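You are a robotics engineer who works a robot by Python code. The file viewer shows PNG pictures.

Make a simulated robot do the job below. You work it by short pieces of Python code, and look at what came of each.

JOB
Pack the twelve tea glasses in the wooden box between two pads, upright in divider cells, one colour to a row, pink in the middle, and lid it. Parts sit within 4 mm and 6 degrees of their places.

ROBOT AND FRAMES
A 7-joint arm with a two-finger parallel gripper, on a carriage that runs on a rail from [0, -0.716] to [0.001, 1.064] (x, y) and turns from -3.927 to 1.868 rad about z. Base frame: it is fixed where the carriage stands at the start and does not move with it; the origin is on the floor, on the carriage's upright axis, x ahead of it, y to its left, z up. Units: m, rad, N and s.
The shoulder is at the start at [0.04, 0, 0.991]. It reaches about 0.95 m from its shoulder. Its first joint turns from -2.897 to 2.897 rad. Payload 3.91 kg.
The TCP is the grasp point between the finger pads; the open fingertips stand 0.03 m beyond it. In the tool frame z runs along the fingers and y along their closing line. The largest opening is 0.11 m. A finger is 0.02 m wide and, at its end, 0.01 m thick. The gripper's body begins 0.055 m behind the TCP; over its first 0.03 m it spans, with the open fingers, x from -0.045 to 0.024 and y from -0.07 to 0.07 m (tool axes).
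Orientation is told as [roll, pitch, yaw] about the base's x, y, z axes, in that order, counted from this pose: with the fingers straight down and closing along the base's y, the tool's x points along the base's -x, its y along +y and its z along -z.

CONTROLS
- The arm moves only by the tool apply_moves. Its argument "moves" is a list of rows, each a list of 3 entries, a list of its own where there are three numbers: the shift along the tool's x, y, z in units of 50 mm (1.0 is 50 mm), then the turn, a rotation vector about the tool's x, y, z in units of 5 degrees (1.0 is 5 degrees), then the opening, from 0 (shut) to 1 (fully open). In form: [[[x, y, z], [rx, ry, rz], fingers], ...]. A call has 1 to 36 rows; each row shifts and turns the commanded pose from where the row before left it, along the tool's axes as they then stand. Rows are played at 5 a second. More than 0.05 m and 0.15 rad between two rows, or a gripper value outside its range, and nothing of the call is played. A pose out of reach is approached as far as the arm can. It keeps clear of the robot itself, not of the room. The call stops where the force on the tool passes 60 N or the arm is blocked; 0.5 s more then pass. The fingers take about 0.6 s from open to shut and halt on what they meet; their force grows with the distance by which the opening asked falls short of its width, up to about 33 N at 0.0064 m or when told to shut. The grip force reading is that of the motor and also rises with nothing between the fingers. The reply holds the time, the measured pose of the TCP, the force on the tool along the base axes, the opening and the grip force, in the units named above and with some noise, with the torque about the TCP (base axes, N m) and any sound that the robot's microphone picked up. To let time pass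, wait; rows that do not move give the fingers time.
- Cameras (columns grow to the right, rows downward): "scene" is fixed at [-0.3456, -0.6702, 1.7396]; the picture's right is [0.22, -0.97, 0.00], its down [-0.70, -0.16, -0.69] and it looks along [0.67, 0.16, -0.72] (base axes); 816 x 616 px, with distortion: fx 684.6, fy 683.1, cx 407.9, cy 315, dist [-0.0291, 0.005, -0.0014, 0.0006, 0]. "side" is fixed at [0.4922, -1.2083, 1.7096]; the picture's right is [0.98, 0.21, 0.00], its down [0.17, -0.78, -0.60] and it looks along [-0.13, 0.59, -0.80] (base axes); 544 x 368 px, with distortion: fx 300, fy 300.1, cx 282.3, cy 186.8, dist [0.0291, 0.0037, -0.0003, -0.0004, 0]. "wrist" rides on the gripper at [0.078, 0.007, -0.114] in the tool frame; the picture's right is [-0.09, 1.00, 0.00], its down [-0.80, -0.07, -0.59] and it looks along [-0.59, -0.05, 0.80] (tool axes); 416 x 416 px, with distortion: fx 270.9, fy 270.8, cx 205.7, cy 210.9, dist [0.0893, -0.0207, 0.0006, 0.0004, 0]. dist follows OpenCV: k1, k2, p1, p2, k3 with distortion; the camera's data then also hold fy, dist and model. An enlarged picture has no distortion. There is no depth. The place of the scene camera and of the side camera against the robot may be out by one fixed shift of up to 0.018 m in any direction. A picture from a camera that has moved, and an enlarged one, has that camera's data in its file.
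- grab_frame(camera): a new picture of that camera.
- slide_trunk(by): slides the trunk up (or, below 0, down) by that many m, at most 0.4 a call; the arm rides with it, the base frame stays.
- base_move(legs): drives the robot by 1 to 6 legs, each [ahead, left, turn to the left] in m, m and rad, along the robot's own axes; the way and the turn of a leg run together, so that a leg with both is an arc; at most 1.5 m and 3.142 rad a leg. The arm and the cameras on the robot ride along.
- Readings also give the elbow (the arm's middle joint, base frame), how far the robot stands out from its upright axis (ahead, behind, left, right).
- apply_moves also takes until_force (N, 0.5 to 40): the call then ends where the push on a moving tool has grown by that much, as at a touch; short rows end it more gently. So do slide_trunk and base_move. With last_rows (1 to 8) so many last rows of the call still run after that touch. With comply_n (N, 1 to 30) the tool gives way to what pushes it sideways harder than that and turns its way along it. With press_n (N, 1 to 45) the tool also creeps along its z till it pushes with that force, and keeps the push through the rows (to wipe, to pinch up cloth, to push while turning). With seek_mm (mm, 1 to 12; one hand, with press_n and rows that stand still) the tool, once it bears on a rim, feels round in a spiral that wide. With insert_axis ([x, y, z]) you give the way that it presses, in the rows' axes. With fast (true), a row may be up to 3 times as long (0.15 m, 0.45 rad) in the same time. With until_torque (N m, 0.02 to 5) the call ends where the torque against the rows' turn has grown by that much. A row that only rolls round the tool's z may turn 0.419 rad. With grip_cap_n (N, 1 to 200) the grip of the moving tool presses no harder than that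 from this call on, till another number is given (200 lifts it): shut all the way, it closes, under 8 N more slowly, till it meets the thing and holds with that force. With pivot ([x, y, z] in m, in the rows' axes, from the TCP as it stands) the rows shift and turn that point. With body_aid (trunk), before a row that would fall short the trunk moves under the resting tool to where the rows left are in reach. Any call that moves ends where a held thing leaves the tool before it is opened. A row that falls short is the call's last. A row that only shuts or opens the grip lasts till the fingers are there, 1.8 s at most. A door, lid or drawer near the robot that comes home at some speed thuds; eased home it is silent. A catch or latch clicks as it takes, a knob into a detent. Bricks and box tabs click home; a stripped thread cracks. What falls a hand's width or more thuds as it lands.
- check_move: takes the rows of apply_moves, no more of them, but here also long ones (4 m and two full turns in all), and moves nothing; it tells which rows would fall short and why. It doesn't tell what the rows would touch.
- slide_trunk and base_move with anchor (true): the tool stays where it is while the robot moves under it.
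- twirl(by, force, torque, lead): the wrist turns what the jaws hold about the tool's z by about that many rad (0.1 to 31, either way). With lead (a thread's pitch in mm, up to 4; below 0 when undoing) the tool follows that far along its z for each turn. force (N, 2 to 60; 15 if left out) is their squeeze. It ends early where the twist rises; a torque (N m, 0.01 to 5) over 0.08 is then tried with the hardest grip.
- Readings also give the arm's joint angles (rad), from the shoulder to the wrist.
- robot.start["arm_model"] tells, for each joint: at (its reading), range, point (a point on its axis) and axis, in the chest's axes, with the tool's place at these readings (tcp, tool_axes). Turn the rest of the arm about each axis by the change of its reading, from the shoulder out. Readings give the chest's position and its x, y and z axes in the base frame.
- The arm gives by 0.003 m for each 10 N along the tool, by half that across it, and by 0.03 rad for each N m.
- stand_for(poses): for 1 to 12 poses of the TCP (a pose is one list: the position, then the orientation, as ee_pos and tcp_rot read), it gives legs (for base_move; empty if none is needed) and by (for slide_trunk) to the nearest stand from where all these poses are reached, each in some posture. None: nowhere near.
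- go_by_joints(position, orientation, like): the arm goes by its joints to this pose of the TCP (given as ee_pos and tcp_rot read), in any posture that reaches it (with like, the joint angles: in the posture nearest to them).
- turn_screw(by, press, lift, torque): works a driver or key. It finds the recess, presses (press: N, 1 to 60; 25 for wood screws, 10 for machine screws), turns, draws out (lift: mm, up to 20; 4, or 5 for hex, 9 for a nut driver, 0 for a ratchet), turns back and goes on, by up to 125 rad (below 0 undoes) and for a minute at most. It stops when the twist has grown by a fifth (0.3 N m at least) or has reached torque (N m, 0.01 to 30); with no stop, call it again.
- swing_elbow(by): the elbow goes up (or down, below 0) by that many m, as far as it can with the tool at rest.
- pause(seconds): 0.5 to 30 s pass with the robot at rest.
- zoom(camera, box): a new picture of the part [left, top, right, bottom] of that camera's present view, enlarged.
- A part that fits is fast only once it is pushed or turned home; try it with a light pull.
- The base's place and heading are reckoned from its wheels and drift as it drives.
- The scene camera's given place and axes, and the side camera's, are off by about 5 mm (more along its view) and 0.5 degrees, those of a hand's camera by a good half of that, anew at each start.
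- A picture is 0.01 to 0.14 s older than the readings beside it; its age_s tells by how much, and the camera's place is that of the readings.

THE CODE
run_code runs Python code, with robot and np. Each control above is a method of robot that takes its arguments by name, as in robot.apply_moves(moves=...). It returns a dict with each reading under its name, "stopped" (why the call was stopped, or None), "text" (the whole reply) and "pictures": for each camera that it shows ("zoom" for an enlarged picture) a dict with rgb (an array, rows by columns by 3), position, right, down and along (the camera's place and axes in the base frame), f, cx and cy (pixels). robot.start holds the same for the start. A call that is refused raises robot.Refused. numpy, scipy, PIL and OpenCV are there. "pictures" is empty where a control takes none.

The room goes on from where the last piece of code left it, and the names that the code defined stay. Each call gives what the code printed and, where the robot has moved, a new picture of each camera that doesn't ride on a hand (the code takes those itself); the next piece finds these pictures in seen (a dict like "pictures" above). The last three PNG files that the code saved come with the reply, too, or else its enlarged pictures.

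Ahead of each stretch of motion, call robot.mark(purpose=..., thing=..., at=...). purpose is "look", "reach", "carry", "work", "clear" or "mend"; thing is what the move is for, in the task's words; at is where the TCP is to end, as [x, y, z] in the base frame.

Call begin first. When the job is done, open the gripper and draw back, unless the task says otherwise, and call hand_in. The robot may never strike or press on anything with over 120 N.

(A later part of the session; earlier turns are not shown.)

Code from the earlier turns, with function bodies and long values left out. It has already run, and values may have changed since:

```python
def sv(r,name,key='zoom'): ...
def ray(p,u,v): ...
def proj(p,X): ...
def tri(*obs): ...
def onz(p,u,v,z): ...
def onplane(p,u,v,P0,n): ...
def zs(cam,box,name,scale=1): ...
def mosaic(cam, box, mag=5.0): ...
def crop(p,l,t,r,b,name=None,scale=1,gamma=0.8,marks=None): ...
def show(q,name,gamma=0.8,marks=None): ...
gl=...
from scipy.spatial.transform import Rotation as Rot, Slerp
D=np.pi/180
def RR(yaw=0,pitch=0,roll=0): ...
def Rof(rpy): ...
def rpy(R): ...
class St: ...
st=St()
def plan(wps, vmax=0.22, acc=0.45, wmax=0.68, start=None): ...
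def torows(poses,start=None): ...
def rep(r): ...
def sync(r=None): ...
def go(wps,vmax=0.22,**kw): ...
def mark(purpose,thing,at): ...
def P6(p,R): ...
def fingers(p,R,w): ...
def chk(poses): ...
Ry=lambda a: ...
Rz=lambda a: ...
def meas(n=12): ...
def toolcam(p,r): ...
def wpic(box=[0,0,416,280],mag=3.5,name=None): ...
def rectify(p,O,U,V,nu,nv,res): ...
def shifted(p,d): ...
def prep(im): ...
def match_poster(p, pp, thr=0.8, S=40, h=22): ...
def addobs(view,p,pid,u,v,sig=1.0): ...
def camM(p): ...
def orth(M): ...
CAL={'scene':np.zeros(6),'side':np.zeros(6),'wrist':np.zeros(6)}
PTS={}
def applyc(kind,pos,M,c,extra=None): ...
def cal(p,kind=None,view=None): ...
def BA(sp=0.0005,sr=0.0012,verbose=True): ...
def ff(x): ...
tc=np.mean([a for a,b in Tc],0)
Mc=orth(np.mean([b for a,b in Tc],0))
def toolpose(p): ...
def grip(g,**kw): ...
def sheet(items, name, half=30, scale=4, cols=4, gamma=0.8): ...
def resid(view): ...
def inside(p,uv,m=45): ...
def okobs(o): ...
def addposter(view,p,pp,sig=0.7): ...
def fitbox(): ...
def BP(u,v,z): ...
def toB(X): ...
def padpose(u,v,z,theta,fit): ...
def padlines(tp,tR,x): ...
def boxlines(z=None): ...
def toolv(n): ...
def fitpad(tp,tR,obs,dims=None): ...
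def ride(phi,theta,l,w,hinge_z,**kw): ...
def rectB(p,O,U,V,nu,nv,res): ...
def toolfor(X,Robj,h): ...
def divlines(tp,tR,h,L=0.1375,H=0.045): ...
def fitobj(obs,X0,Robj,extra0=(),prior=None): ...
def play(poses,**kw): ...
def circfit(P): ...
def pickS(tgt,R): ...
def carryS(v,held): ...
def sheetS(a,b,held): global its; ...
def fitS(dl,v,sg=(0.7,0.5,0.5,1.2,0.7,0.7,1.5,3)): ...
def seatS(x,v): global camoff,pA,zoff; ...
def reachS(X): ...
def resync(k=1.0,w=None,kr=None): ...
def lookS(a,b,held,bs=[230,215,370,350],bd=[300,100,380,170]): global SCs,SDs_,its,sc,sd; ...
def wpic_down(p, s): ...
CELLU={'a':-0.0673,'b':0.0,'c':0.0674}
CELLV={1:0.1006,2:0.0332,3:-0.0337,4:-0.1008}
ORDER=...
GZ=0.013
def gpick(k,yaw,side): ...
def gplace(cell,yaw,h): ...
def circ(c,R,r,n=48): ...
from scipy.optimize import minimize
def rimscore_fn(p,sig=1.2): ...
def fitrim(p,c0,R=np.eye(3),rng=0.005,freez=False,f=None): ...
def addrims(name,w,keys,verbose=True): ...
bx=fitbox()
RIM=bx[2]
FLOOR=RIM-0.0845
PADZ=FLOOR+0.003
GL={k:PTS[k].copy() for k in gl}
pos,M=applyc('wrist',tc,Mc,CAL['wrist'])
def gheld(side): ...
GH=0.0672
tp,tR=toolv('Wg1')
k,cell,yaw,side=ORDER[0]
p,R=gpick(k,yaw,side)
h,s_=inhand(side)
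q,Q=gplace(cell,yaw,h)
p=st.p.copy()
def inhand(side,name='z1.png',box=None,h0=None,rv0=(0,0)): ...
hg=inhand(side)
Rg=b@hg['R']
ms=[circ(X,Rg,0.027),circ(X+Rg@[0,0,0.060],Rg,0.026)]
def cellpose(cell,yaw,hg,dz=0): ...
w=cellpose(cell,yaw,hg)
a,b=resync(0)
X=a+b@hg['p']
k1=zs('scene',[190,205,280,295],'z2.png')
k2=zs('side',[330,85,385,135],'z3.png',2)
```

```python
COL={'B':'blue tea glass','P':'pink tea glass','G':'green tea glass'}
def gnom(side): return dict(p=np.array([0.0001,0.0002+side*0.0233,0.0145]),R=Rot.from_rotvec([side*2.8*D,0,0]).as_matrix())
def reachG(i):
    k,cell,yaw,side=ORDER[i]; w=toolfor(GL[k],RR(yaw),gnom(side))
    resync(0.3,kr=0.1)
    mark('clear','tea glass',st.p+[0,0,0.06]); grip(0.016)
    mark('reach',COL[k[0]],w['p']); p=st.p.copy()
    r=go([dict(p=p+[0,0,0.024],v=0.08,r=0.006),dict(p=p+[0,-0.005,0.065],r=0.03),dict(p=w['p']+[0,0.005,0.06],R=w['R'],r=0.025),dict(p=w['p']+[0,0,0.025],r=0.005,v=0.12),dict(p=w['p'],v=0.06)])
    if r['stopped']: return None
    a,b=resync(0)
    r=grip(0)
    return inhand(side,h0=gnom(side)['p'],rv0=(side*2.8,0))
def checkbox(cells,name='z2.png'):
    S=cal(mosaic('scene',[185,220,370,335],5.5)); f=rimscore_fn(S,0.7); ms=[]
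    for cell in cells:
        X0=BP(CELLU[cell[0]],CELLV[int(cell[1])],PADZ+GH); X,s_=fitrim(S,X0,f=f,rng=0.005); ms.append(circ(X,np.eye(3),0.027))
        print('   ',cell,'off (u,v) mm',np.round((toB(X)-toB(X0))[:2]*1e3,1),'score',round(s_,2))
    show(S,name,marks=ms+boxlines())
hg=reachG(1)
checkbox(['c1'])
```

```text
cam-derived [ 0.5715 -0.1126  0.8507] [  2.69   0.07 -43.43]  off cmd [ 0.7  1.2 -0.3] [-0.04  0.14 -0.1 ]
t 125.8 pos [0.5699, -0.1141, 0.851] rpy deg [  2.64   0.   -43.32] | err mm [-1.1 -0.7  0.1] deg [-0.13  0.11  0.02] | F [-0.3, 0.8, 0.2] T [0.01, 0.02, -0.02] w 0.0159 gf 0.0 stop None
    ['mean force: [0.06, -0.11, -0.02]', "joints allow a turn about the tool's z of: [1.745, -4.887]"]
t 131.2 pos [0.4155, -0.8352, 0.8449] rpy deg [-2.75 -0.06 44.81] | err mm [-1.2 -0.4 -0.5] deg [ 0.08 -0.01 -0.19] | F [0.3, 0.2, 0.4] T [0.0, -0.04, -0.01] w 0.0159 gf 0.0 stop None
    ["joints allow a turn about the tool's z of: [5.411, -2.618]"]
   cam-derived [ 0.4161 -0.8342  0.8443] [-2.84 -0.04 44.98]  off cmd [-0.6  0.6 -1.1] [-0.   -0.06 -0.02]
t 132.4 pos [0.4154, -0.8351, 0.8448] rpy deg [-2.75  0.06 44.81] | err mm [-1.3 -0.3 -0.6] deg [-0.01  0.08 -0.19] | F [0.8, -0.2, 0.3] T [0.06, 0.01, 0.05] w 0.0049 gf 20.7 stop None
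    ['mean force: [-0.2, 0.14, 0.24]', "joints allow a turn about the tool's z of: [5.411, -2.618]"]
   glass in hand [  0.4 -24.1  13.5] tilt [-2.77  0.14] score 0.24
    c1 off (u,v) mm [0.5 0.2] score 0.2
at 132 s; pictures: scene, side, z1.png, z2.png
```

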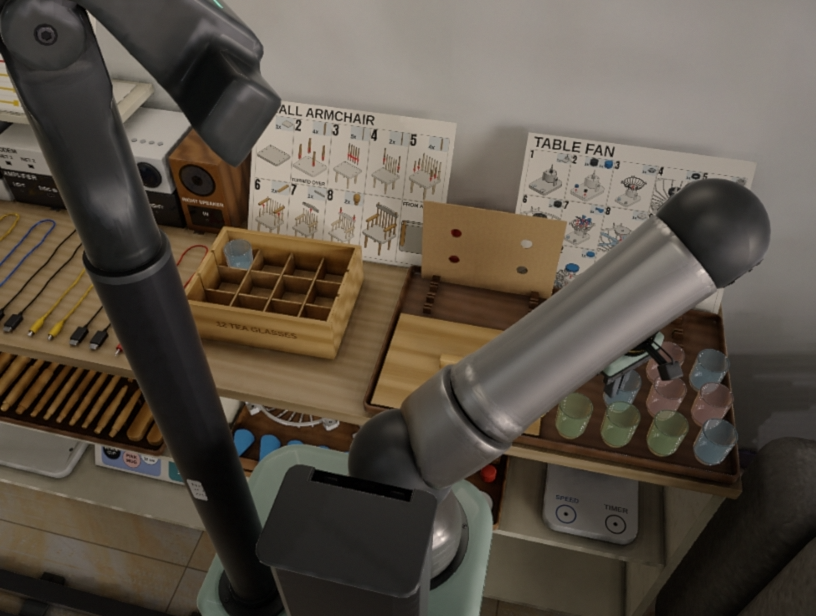

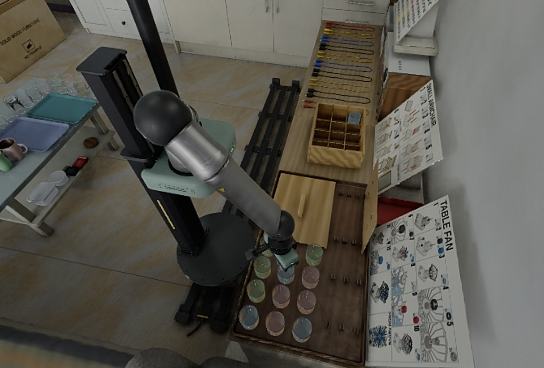

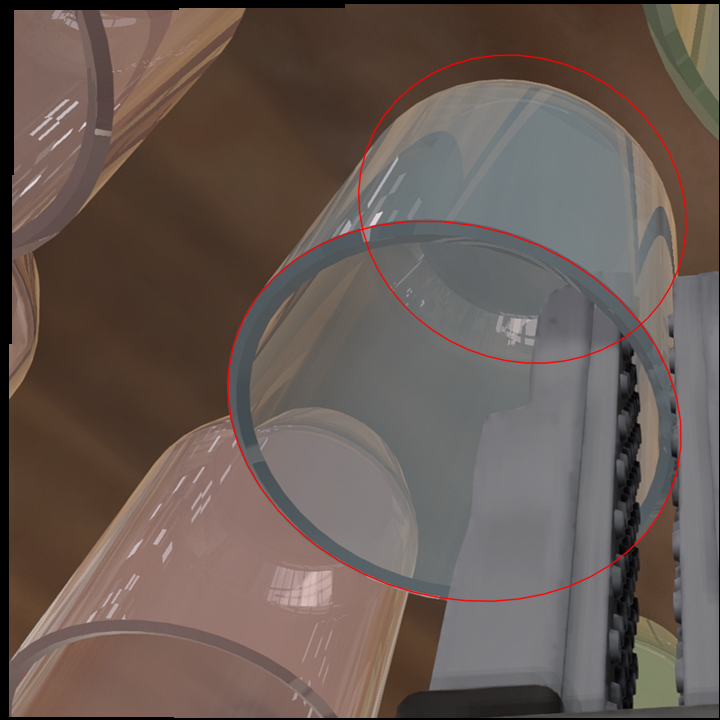

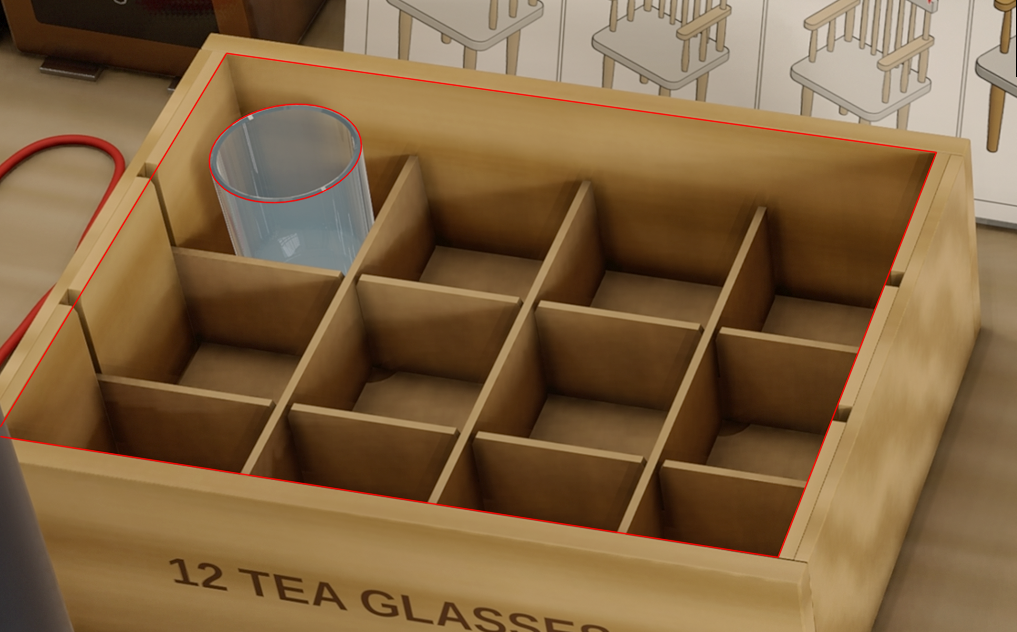

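```python
def placeG(i,hg):
    k,cell,yaw,side=ORDER[i]; w=cellpose(cell,yaw,hg)
    resync(0.4,kr=0.1)
    mark('carry',COL[k[0]],w['p']); p=st.p.copy()
    r=go([dict(p=p+[0,0,0.02],v=0.08,r=0.005),dict(p=p+[0,0,0.112],r=0.035),dict(p=w['p']+[0,0,0.106],R=w['R'],r=0.024),dict(p=w['p']+[0,0,0.05],v=0.12,r=0.005),dict(p=w['p']+[0,0,0.006],v=0.09)])
    if r['stopped']: return False
    a,b=resync(0)
    h2=inhand(side,name='z3.png',h0=hg['p'],rv0=tuple(hg['tilt']))
    e=(a+np.array(r['ee_pos']))/2; X=e+b@h2['p']; Ft=X+b@h2['R']@[0,0,GH]
    X0=BP(CELLU[cell[0]],CELLV[int(cell[1])],PADZ); d=X0-(Ft+X)/2; print('   foot',toB(Ft),'corr mm',np.round(d[:2]*1e3,1),'F',r['contact_force'])
    if np.linalg.norm(d[:2])>0.0045 or h2['s']<0.12 or not 0.002<Ft[2]-PADZ<0.010: print('   CHECK'); return False
    d[2]=0; d*=0.7
    r=go([dict(p=st.p+d+[0,0,-0.003],v=0.015,r=0.001),dict(p=st.p+d+[0,0,-(Ft[2]-PADZ)-0.004],v=0.015)],until_force=2.5)
    return bool(r['stopped']) and 'force' in r['stopped']
def okgrip(hg,side):
    return hg is not None and hg['s']>0.12 and np.linalg.norm(hg['p']-gnom(side)['p'])<0.004 and abs(hg['tilt'][0]-side*2.8)<2 and abs(hg['tilt'][1])<2 and 0.003<st.last['gripper_width']<0.0065
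if placeG(1,hg):
    hg=reachG(2); checkbox(['c1','c2']); print(okgrip(hg,ORDER[2][3]))
```

```text
cam-derived [ 0.416  -0.8342  0.8442] [-2.81  0.05 44.97]  off cmd [-0.6  0.6 -1.1] [-0.04  0.03 -0.03]
t 138.0 pos [0.5725, -0.1476, 0.8562] rpy deg [-2.52 -0.34 46.75] | err mm [ 0.9 -1.4  0.6] deg [0.32 0.04 0.08] | F [0.2, -0.4, -1.2] T [0.0, 0.0, -0.02] w 0.005 gf 19.6 stop None
    ["joints allow a turn about the tool's z of: [3.491, -3.316]"]
   cam-derived [ 0.5714 -0.1474  0.8567] [-2.73 -0.31 46.75]  off cmd [-0.2 -1.2  1.1] [ 0.14 -0.09  0.08]
   glass in hand [  0.6 -24.   13.3] tilt [-2.76 -0.07] score 0.23
   foot [0.0679 0.0322 0.7771] corr mm [-0.4  1.1] F [0.2, -0.4, -1.2]
t 139.3 pos [0.5692, -0.147, 0.85] rpy deg [-2.81 -0.34 46.7 ] | err mm [-2.1 -1.6  0. ] deg [ 0.12 -0.17  0.02] | F [-0.3, 0.8, -0.2] T [-0.01, 0.03, -0.02] w 0.005 gf 19.9 stop stopped in row 4: the force on the tool changed by as much as was asked; the commanded pose now lies on the row's line, as far along as the tool got
    ["joints allow a turn about the tool's z of: [3.491, -3.316]", "stopped in row 4: the force on the tool changed by as much as was asked; the commanded pose now lies on the row's line, as far along as the tool got"]
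   cam-derived [ 0.5688 -0.1456  0.8519] [-2.77 -0.31 46.8 ]  off cmd [-2.5 -0.2  1.9] [ 0.11 -0.12  0.12]
t 139.9 pos [0.5692, -0.1471, 0.85] rpy deg [-2.81 -0.34 46.7 ] | err mm [-1.4 -1.7 -0.6] deg [ 0.11 -0.16  0.01] | F [-0.8, 0.4, 0.2] T [0.05, -0.02, 0.02] w 0.0157 gf 0.0 stop None
    ['mean force: [0.23, 0.48, -0.25]', "joints allow a turn about the tool's z of: [3.491, -3.316]"]
t 146.0 pos [0.341, -0.9845, 0.8452] rpy deg [-2.86 -0.17 45.26] | err mm [-0.5  0.2 -0.2] deg [ 0.08 -0.17  0.26] | F [0.5, -0.8, 0.0] T [0.05, 0.01, -0.02] w 0.0157 gf 0.1 stop None
    ["joints allow a turn about the tool's z of: [5.585, -2.094]"]
   cam-derived [ 0.3402 -0.9841  0.8453] [-2.93 -0.16 45.37]  off cmd [-1.3  0.6 -0. ] [ 0.02 -0.2   0.37]
t 147.1 pos [0.3409, -0.9845, 0.8447] rpy deg [-2.75 -0.17 45.26] | err mm [-0.6  0.2 -0.7] deg [ 0.16 -0.09  0.26] | F [0.4, -0.4, 0.7] T [0.04, -0.02, 0.0] w 0.0048 gf 20.1 stop None
    ['mean force: [-0.06, 0.37, 0.15]', "joints allow a turn about the tool's z of: [5.585, -2.094]"]
   glass in hand [ -0.1 -24.1  13.4] tilt [-2.95 -0.11] score 0.23
    c1 off (u,v) mm [0.5 0.2] score 0.2
    c2 off (u,v) mm [-0.4  0.2] score 0.2
True
at 147 s; pictures: scene, side, z3.png, z1.png, z2.png
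```

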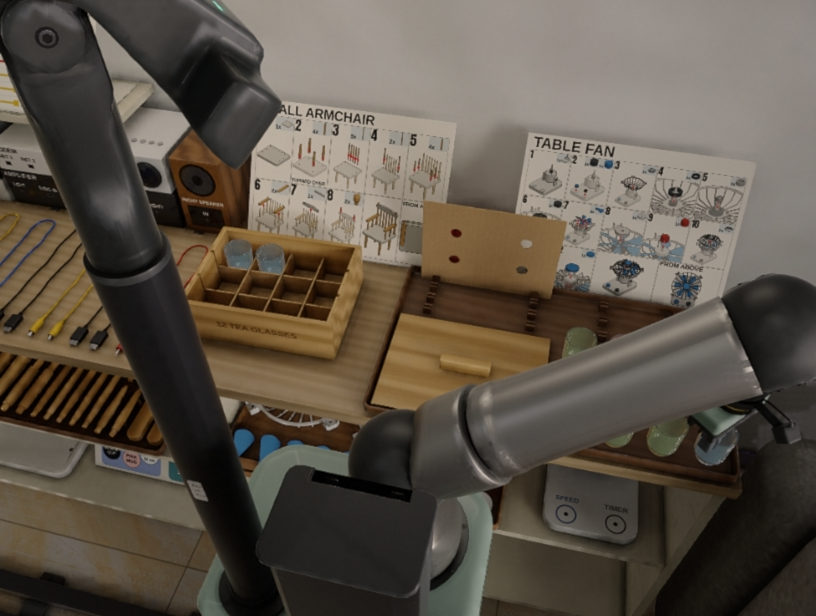

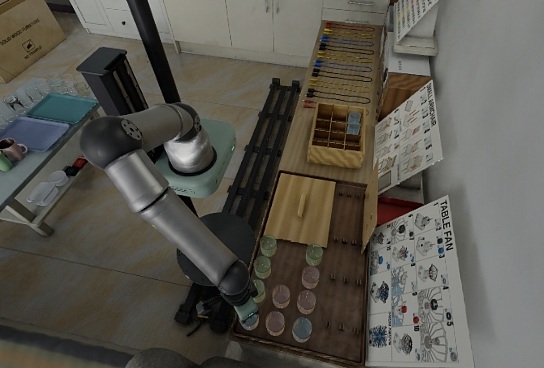

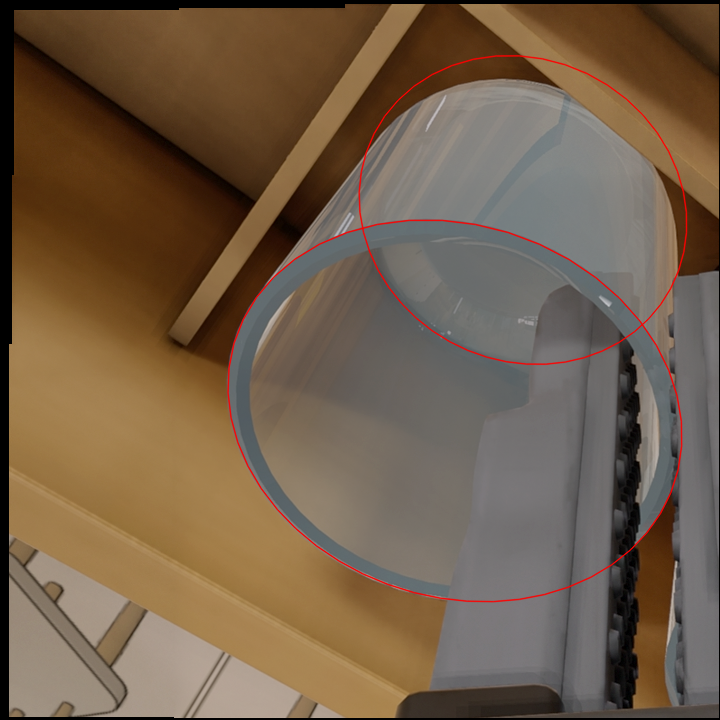

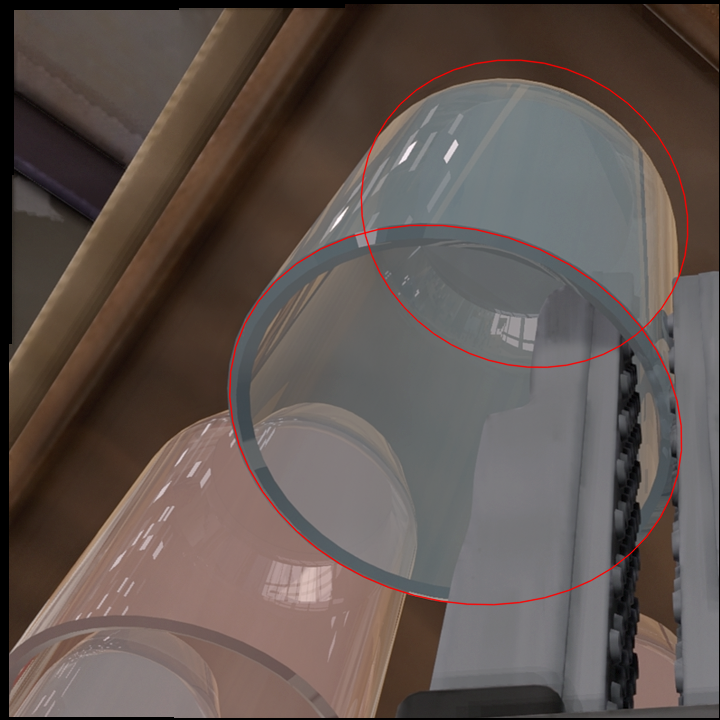

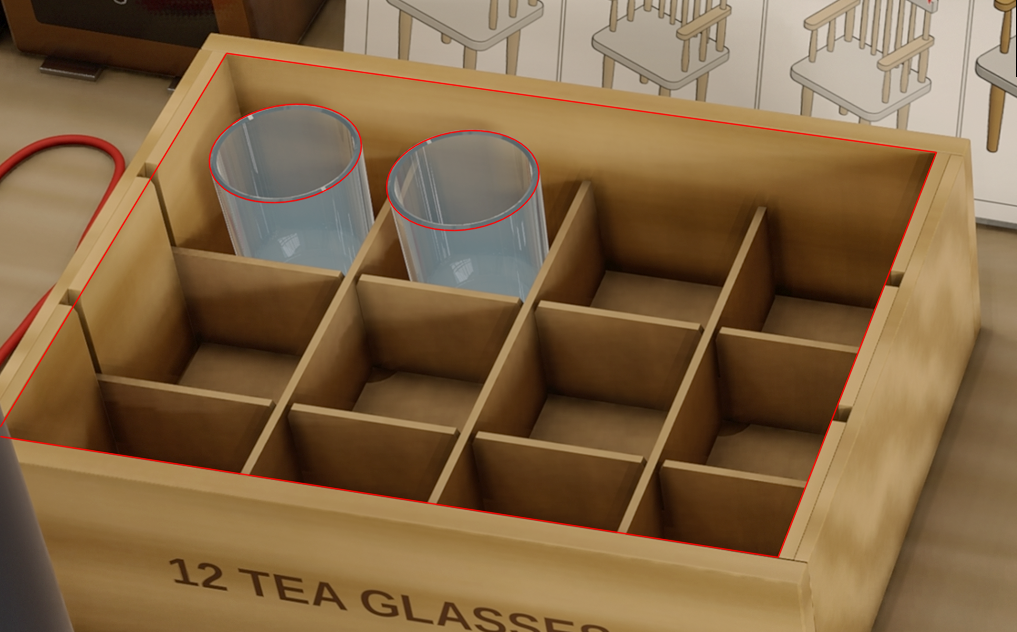

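```python
print(st.last['joint angles'],st.last['elbow'])
def run(i0,i1):
    global hg
    for i in range(i0,i1):
        if not okgrip(hg,ORDER[i][3]): print('grip not ok',i); return i
        if not placeG(i,hg): print('place not ok',i); return i
        print('   box elbow',st.last['elbow'],st.last['joint angles'])
        if i+1<len(ORDER):
            hg=reachG(i+1); print('   tray elbow',st.last['elbow'],st.last['joint angles'])
    return i1
n=run(2,4); print('next',n); checkbox([o[1] for o in ORDER[:n]])
```

```text
[1.428, 0.881, 0.634, 1.834, -0.819, 0.654, -1.105] [0.1051, -0.8688, 1.3084]
   cam-derived [ 0.3401 -0.984   0.8449] [-2.85 -0.11 45.36]  off cmd [-1.4  0.7 -0.5] [ 0.04 -0.12  0.36]
t 153.3 pos [0.5733, -0.2142, 0.8536] rpy deg [-2.98 -0.11 46.64] | err mm [ 0.1 -0.8 -1.9] deg [ 0.15 -0.18 -0.03] | F [0.0, -0.5, -0.4] T [0.04, 0.04, 0.01] w 0.0048 gf 20.0 stop None
    ["joints allow a turn about the tool's z of: [3.665, -3.316]"]
   cam-derived [ 0.5729 -0.2133  0.8564] [-3.08  0.04 46.74]  off cmd [-0.4  0.   0.9] [-0.03 -0.15  0.07]
   glass in hand [ -0.3 -24.1  14.2] tilt [-2.1  -0.61] score 0.23
   foot [ 0.0688 -0.0343  0.7749] corr mm [-0.8  0.5] F [0.0, -0.5, -0.4]
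t 154.8 pos [0.5727, -0.2133, 0.8502] rpy deg [-2.98 -0.11 46.64] | err mm [-0.  -0.3  0. ] deg [ 0.15 -0.18 -0.03] | F [0.4, 0.8, 0.0] T [0.02, 0.02, -0.01] w 0.0048 gf 20.1 stop stopped in row 4: the force on the tool changed by as much as was asked; the commanded pose now lies on the row's line, as far along as the tool got
    ["joints allow a turn about the tool's z of: [3.665, -3.316]", "stopped in row 4: the force on the tool changed by as much as was asked; the commanded pose now lies on the row's line, as far along as the tool got"]
   box elbow [0.3787, -0.4611, 1.2324] [-0.227, 1.112, 0.67, 1.292, -0.792, 0.995, 0.241]
   cam-derived [ 0.5728 -0.2126  0.85  ] [-3.02 -0.12 46.66]  off cmd [ 0.1  0.4 -0.2] [ 0.12 -0.22 -0.01]
t 155.3 pos [0.5727, -0.2134, 0.8502] rpy deg [-2.98 -0.11 46.64] | err mm [-0.  -0.5  0.1] deg [ 0.13 -0.16 -0.03] | F [0.8, 0.0, 0.2] T [0.02, 0.01, 0.0] w 0.0157 gf 0.1 stop None
    ['mean force: [0.08, -0.57, 0.34]', "joints allow a turn about the tool's z of: [3.665, -3.316]"]
t 161.0 pos [0.4928, -0.9865, 0.8435] rpy deg [-2.75  0.   45.32] | err mm [ 1.1 -1.8 -1.9] deg [0.04 0.04 0.32] | F [-0.3, -0.2, 0.4] T [0.02, -0.02, 0.01] w 0.0157 gf 0.2 stop None
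    ["joints allow a turn about the tool's z of: [5.061, -2.094]"]
   cam-derived [ 0.493  -0.9853  0.8439] [-2.78  0.07 45.28]  off cmd [ 1.4 -0.6 -1.4] [-0.03  0.06  0.28]
t 162.4 pos [0.4929, -0.9865, 0.8435] rpy deg [-2.64  0.   45.32] | err mm [ 1.2 -1.8 -1.9] deg [0.12 0.12 0.32] | F [0.1, 0.6, 0.2] T [-0.03, 0.02, 0.02] w 0.0045 gf 20.1 stop None
    ['mean force: [0.08, -0.11, -0.25]', "joints allow a turn about the tool's z of: [5.061, -2.094]"]
   glass in hand [ -0.1 -24.1  13.1] tilt [-2.9  -0.21] score 0.22
   tray elbow [0.2039, -0.8714, 1.2458] [1.148, 1.068, 0.665, 1.415, -0.778, 0.878, -1.049]
   cam-derived [ 0.4931 -0.9853  0.8439] [-2.68  0.08 45.28]  off cmd [ 1.4 -0.7 -1.5] [0.03 0.14 0.28]
t 168.3 pos [0.5736, -0.2803, 0.8551] rpy deg [-2.81  0.29 46.81] | err mm [-1.5  0.1 -0. ] deg [0.01 0.12 0.15] | F [-0.5, 0.0, -1.1] T [0.0, 0.02, 0.04] w 0.0045 gf 19.9 stop None
    ["joints allow a turn about the tool's z of: [3.84, -3.316]"]
   cam-derived [ 0.5737 -0.2809  0.856 ] [-2.87  0.3  46.7 ]  off cmd [-1.4 -0.4  0.9] [-0.05  0.09  0.04]
   glass in hand [  0.1 -24.   12.9] tilt [-2.59 -0.53] score 0.22
   foot [ 0.0661 -0.101   0.7766] corr mm [1.5 0.2] F [-0.5, 0.0, -1.1]
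t 169.6 pos [0.5757, -0.2806, 0.8496] rpy deg [-2.81  0.29 46.81] | err mm [-0.5 -0.3  0. ] deg [0.01 0.12 0.15] | F [0.2, 0.4, -0.7] T [0.03, 0.0, 0.01] w 0.0045 gf 19.8 stop stopped in row 4: the force on the tool changed by as much as was asked; the commanded pose now lies on the row's line, as far along as the tool got
    ["joints allow a turn about the tool's z of: [3.84, -3.316]", "stopped in row 4: the force on the tool changed by as much as was asked; the commanded pose now lies on the row's line, as far along as the tool got"]
   box elbow [0.3825, -0.51, 1.2541] [-0.093, 1.051, 0.672, 1.443, -0.81, 0.929, 0.204]
   cam-derived [ 0.5756 -0.2799  0.8494] [-2.88  0.36 46.72]  off cmd [-0.6  0.4 -0.2] [-0.1   0.12  0.06]
t 170.1 pos [0.5758, -0.2806, 0.8496] rpy deg [-2.81  0.29 46.81] | err mm [-0.2 -0.4  0.1] deg [0.02 0.11 0.14] | F [-1.4, -0.4, -0.5] T [-0.01, 0.04, 0.0] w 0.0155 gf 0.1 stop None
    ['mean force: [0.04, 0.0, 0.0]', "joints allow a turn about the tool's z of: [3.84, -3.316]"]
t 174.8 pos [0.493, -0.8357, 0.8449] rpy deg [-2.86 -0.06 45.32] | err mm [ 1.3 -0.9 -0.5] deg [-0.01 -0.09  0.32] | F [-0.2, 0.1, 0.4] T [0.01, 0.02, -0.01] w 0.0155 gf 0.1 stop None
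    ["joints allow a turn about the tool's z of: [5.236, -2.618]"]
   cam-derived [ 0.4936 -0.8349  0.8451] [-2.93 -0.04 45.23]  off cmd [ 1.9 -0.1 -0.3] [-0.06 -0.12  0.23]
t 176.2 pos [0.4931, -0.8359, 0.8444] rpy deg [-2.86 -0.06 45.32] | err mm [ 1.4 -1.1 -1. ] deg [-0.01 -0.09  0.32] | F [0.0, -0.8, -0.2] T [-0.02, -0.02, 0.01] w 0.0047 gf 20.3 stop None
    ['mean force: [-0.03, 0.13, 0.03]', "joints allow a turn about the tool's z of: [5.236, -2.618]"]
   glass in hand [ -0.1 -24.2  14.1] tilt [-2.59  0.05] score 0.22
   tray elbow [0.2275, -0.8186, 1.2988] [1.005, 0.897, 0.637, 1.796, -0.838, 0.688, -0.684]
next 4
    c1 off (u,v) mm [0.5 0.2] score 0.2
    c2 off (u,v) mm [-0.4  0.2] score 0.2
    c3 off (u,v) mm [ 0.7 -0.6] score 0.2
    c4 off (u,v) mm [ 0.7 -0.9] score 0.19
at 176 s; pictures: scene, side, z3.png, z1.png, z2.png
```

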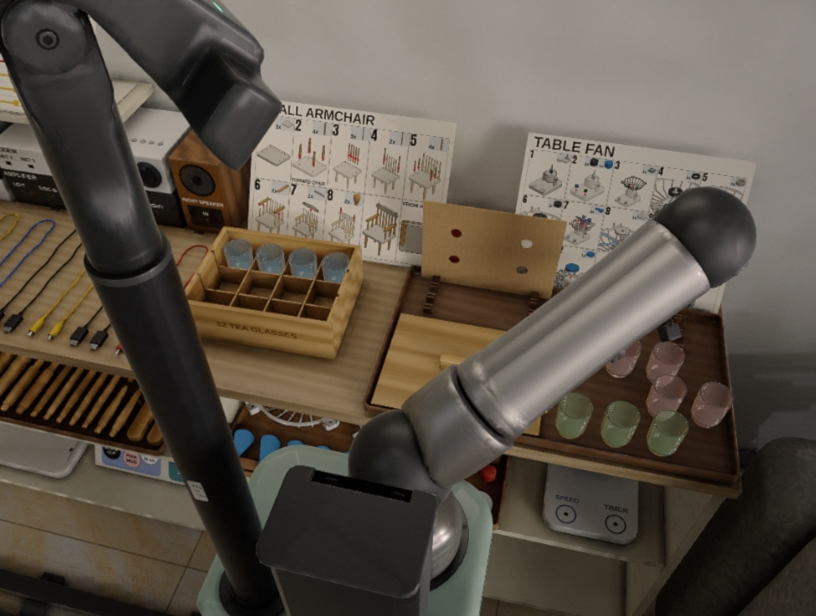

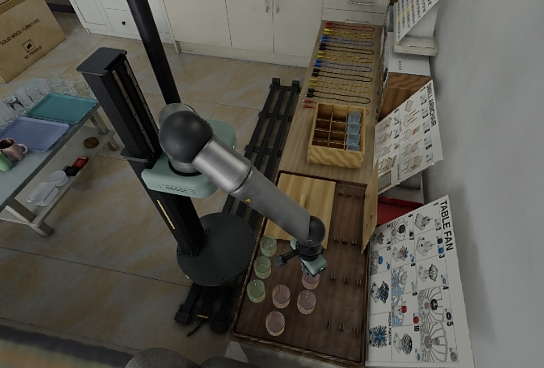

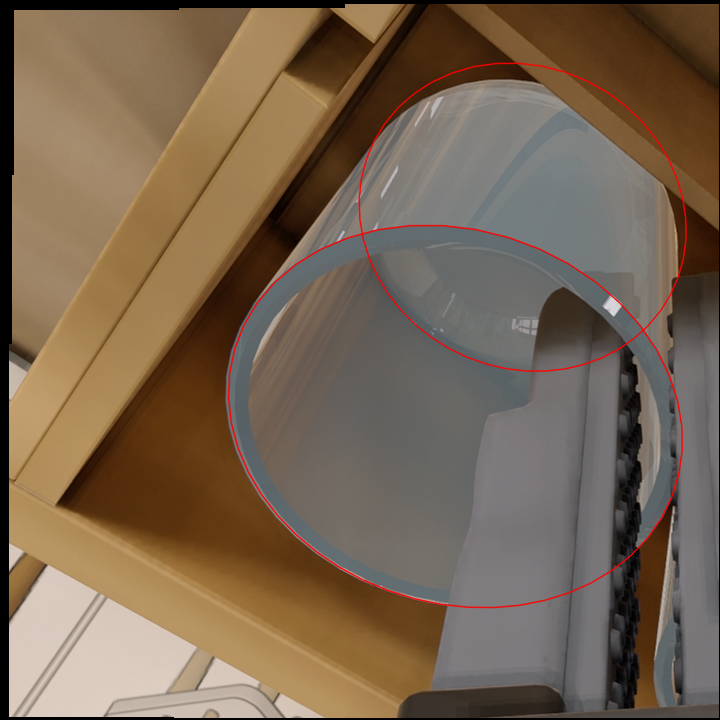

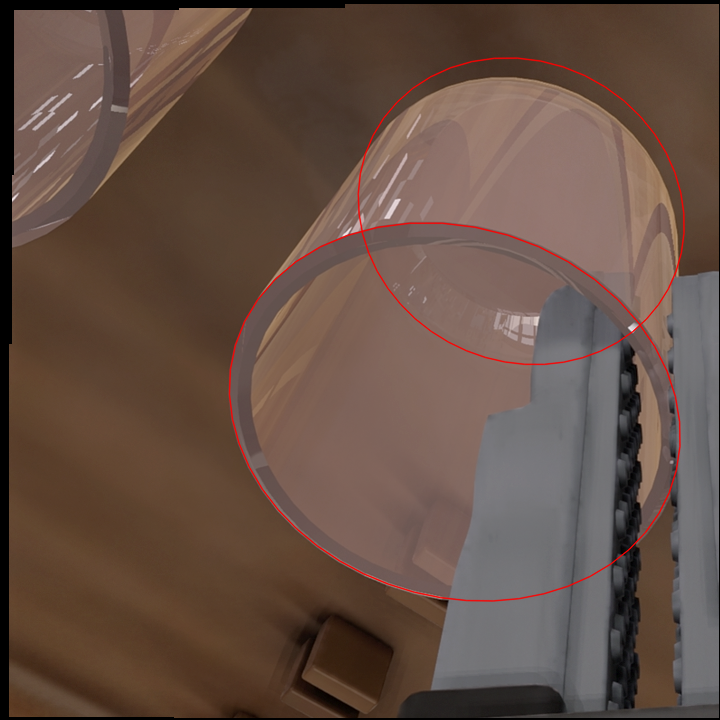

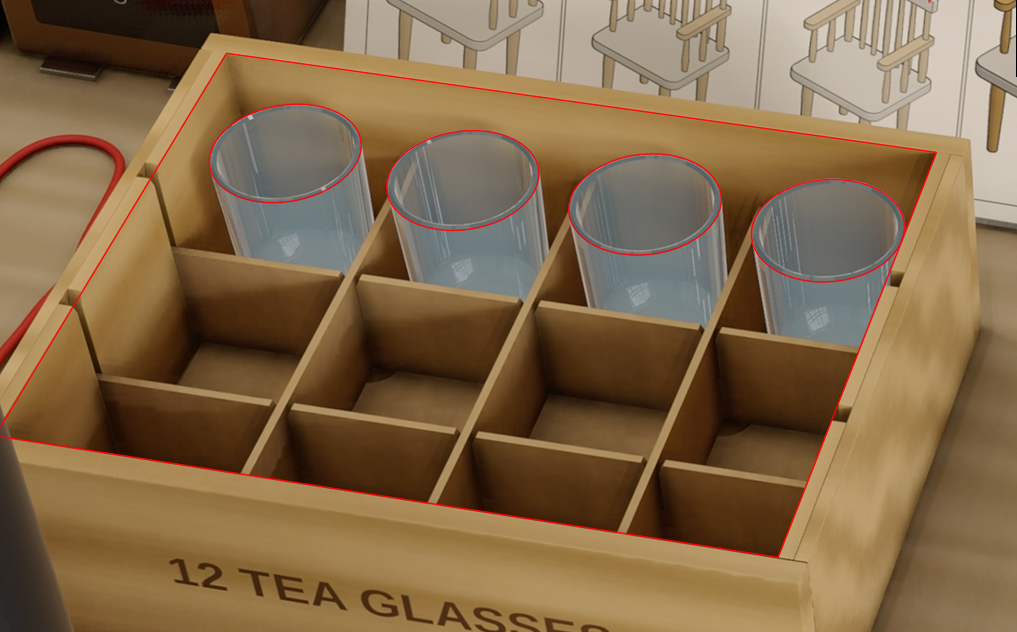

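```python
n=run(4,6); print('next',n); checkbox([o[1] for o in ORDER[:n]])
```

```text
cam-derived [ 0.4927 -0.8351  0.8441] [-2.85 -0.11 45.24]  off cmd [ 1.  -0.3 -1.3] [ 0.04 -0.11  0.24]
t 181.2 pos [0.5077, -0.2828, 0.8571] rpy deg [-2.46  0.   46.64] | err mm [ 0.  -0.5  0.8] deg [ 0.05  0.12 -0.03] | F [-0.1, 0.3, -1.0] T [0.03, 0.02, 0.0] w 0.0047 gf 20.1 stop None
    ["joints allow a turn about the tool's z of: [4.014, -3.491]"]
   cam-derived [ 0.5061 -0.2803  0.8566] [-2.57  0.09 46.63]  off cmd [-1.6  2.   0.3] [-0.09  0.1  -0.04]
   glass in hand [ -0.2 -24.1  14.5] tilt [-2.34 -0.12] score 0.22
   foot [-0.0006 -0.1     0.7762] corr mm [ 0.7 -0.8] F [-0.1, 0.3, -1.0]
t 182.6 pos [0.5077, -0.2844, 0.8502] rpy deg [-2.46  0.   46.75] | err mm [-0.5 -1.5  0. ] deg [0.05 0.12 0.08] | F [0.4, -0.4, 0.5] T [0.03, -0.02, 0.01] w 0.0047 gf 20.2 stop stopped in row 4: the force on the tool changed by as much as was asked; the commanded pose now lies on the row's line, as far along as the tool got
    ["joints allow a turn about the tool's z of: [4.014, -3.491]", "stopped in row 4: the force on the tool changed by as much as was asked; the commanded pose now lies on the row's line, as far along as the tool got"]
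   box elbow [0.3597, -0.5133, 1.2875] [-0.082, 0.937, 0.672, 1.705, -0.843, 0.803, 0.356]
   cam-derived [ 0.5074 -0.2837  0.8508] [-2.49 -0.   46.81]  off cmd [-0.8 -0.8  0.6] [0.03 0.1  0.14]
t 183.1 pos [0.5077, -0.2844, 0.8502] rpy deg [-2.46  0.   46.75] | err mm [-0.2 -1.2 -0.2] deg [0.05 0.11 0.07] | F [0.8, -1.2, -1.0] T [-0.03, 0.02, -0.01] w 0.0154 gf 0.0 stop None
    ['mean force: [-0.1, -0.03, -0.27]', "joints allow a turn about the tool's z of: [4.014, -3.491]"]
t 187.9 pos [0.4153, -0.9101, 0.8443] rpy deg [-2.69 -0.23 44.92] | err mm [-1.3 -0.4 -1.1] deg [ 0.24 -0.09 -0.08] | F [-0.3, 0.8, -0.2] T [0.0, 0.05, 0.0] w 0.0154 gf 0.1 stop None
    ["joints allow a turn about the tool's z of: [5.411, -2.443]"]
   cam-derived [ 0.4173 -0.9096  0.8444] [-2.77 -0.16 44.86]  off cmd [ 0.7  0.1 -0.9] [ 0.13 -0.09 -0.14]
t 189.1 pos [0.4153, -0.9101, 0.8443] rpy deg [-2.69 -0.11 44.92] | err mm [-1.3 -0.4 -1.1] deg [ 0.16 -0.01 -0.08] | F [0.0, -0.3, -0.8] T [0.02, -0.01, -0.01] w 0.0044 gf 19.9 stop None
    ['mean force: [-0.07, -0.14, -0.16]', "joints allow a turn about the tool's z of: [5.411, -2.443]"]
   glass in hand [ -0.2 -24.2  13.8] tilt [-2.68  0.01] score 0.23
   tray elbow [0.1645, -0.8523, 1.3083] [1.232, 0.876, 0.648, 1.857, -0.855, 0.658, -0.853]
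   cam-derived [ 0.4172 -0.9097  0.8445] [-2.76 -0.14 44.86]  off cmd [ 0.7 -0.  -0.9] [ 0.13 -0.07 -0.14]
t 194.7 pos [0.5051, -0.2162, 0.8555] rpy deg [-2.52  0.17 46.75] | err mm [-0.6 -0.8 -0.4] deg [-0.02  0.24  0.08] | F [-0.5, -0.8, -1.6] T [0.01, 0.04, 0.0] w 0.0044 gf 19.6 stop None
    ["joints allow a turn about the tool's z of: [3.84, -3.491]"]
   cam-derived [ 0.5042 -0.2157  0.8551] [-2.69  0.16 46.71]  off cmd [-1.5 -0.3 -0.9] [-0.12  0.11  0.04]
   glass in hand [  0.  -24.   13.5] tilt [-2.6   0.31] score 0.22
   foot [-0.0017 -0.0347  0.7757] corr mm [1.5 0.8] F [-0.5, -0.8, -1.6]
t 196.0 pos [0.5053, -0.215, 0.8497] rpy deg [-2.52  0.17 46.7 ] | err mm [-1.5 -0.2  0. ] deg [-0.02  0.24  0.03] | F [0.2, -0.6, 0.1] T [-0.03, 0.0, -0.02] w 0.0044 gf 19.8 stop stopped in row 4: the force on the tool changed by as much as was asked; the commanded pose now lies on the row's line, as far along as the tool got
    ["joints allow a turn about the tool's z of: [3.84, -3.491]", "stopped in row 4: the force on the tool changed by as much as was asked; the commanded pose now lies on the row's line, as far along as the tool got"]
   box elbow [0.3641, -0.4698, 1.2646] [-0.222, 1.007, 0.672, 1.55, -0.819, 0.881, 0.396]
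   cam-derived [ 0.5062 -0.2154  0.8493] [-2.69  0.14 46.72]  off cmd [-0.6 -0.6 -0.4] [-0.12  0.1   0.05]
t 196.6 pos [0.5053, -0.2151, 0.8497] rpy deg [-2.52  0.17 46.75] | err mm [-1.3 -0.1  0.1] deg [-0.01  0.23  0.08] | F [-0.3, 0.0, -0.3] T [-0.02, 0.01, -0.02] w 0.0154 gf 0.1 stop None
    ['mean force: [-0.02, -0.24, -0.44]', "joints allow a turn about the tool's z of: [3.84, -3.491]"]
t 201.8 pos [0.4918, -0.9103, 0.8455] rpy deg [-2.81  0.   45.32] | err mm [ 0.3 -0.6  0.1] deg [-0.01 -0.01  0.32] | F [0.3, -0.1, 0.3] T [0.0, -0.01, -0.03] w 0.0154 gf 0.0 stop None
    ["joints allow a turn about the tool's z of: [5.236, -2.269]"]
   cam-derived [ 0.4934 -0.91    0.8475] [-2.89  0.1  45.49]  off cmd [ 1.8 -0.3  2.1] [-0.14  0.01  0.49]
t 203.0 pos [0.4928, -0.9097, 0.846] rpy deg [-2.75  0.   45.32] | err mm [ 1.3 -0.   0.6] deg [0.04 0.04 0.32] | F [0.1, -1.0, 0.6] T [0.04, 0.01, 0.0] w 0.0044 gf 19.8 stop None
    ['mean force: [0.08, 0.07, -0.04]', "joints allow a turn about the tool's z of: [5.236, -2.269]"]
   glass in hand [  0.1 -24.1  14.7] tilt [-2.87 -0.13] score 0.23
   tray elbow [0.2115, -0.8505, 1.2786] [1.1, 0.976, 0.66, 1.632, -0.819, 0.777, -0.862]
next 6
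    c1 off (u,v) mm [0.5 0.2] score 0.2
    c2 off (u,v) mm [-0.4  0.1] score 0.2
    c3 off (u,v) mm [ 0.  -0.6] score 0.19
    c4 off (u,v) mm [ 0.6 -0.9] score 0.19
    b4 off (u,v) mm [-0.4 -1.8] score 0.19
    b3 off (u,v) mm [-0.5 -1. ] score 0.19
at 203 s; pictures: scene, side, z3.png, z1.png, z2.png
```

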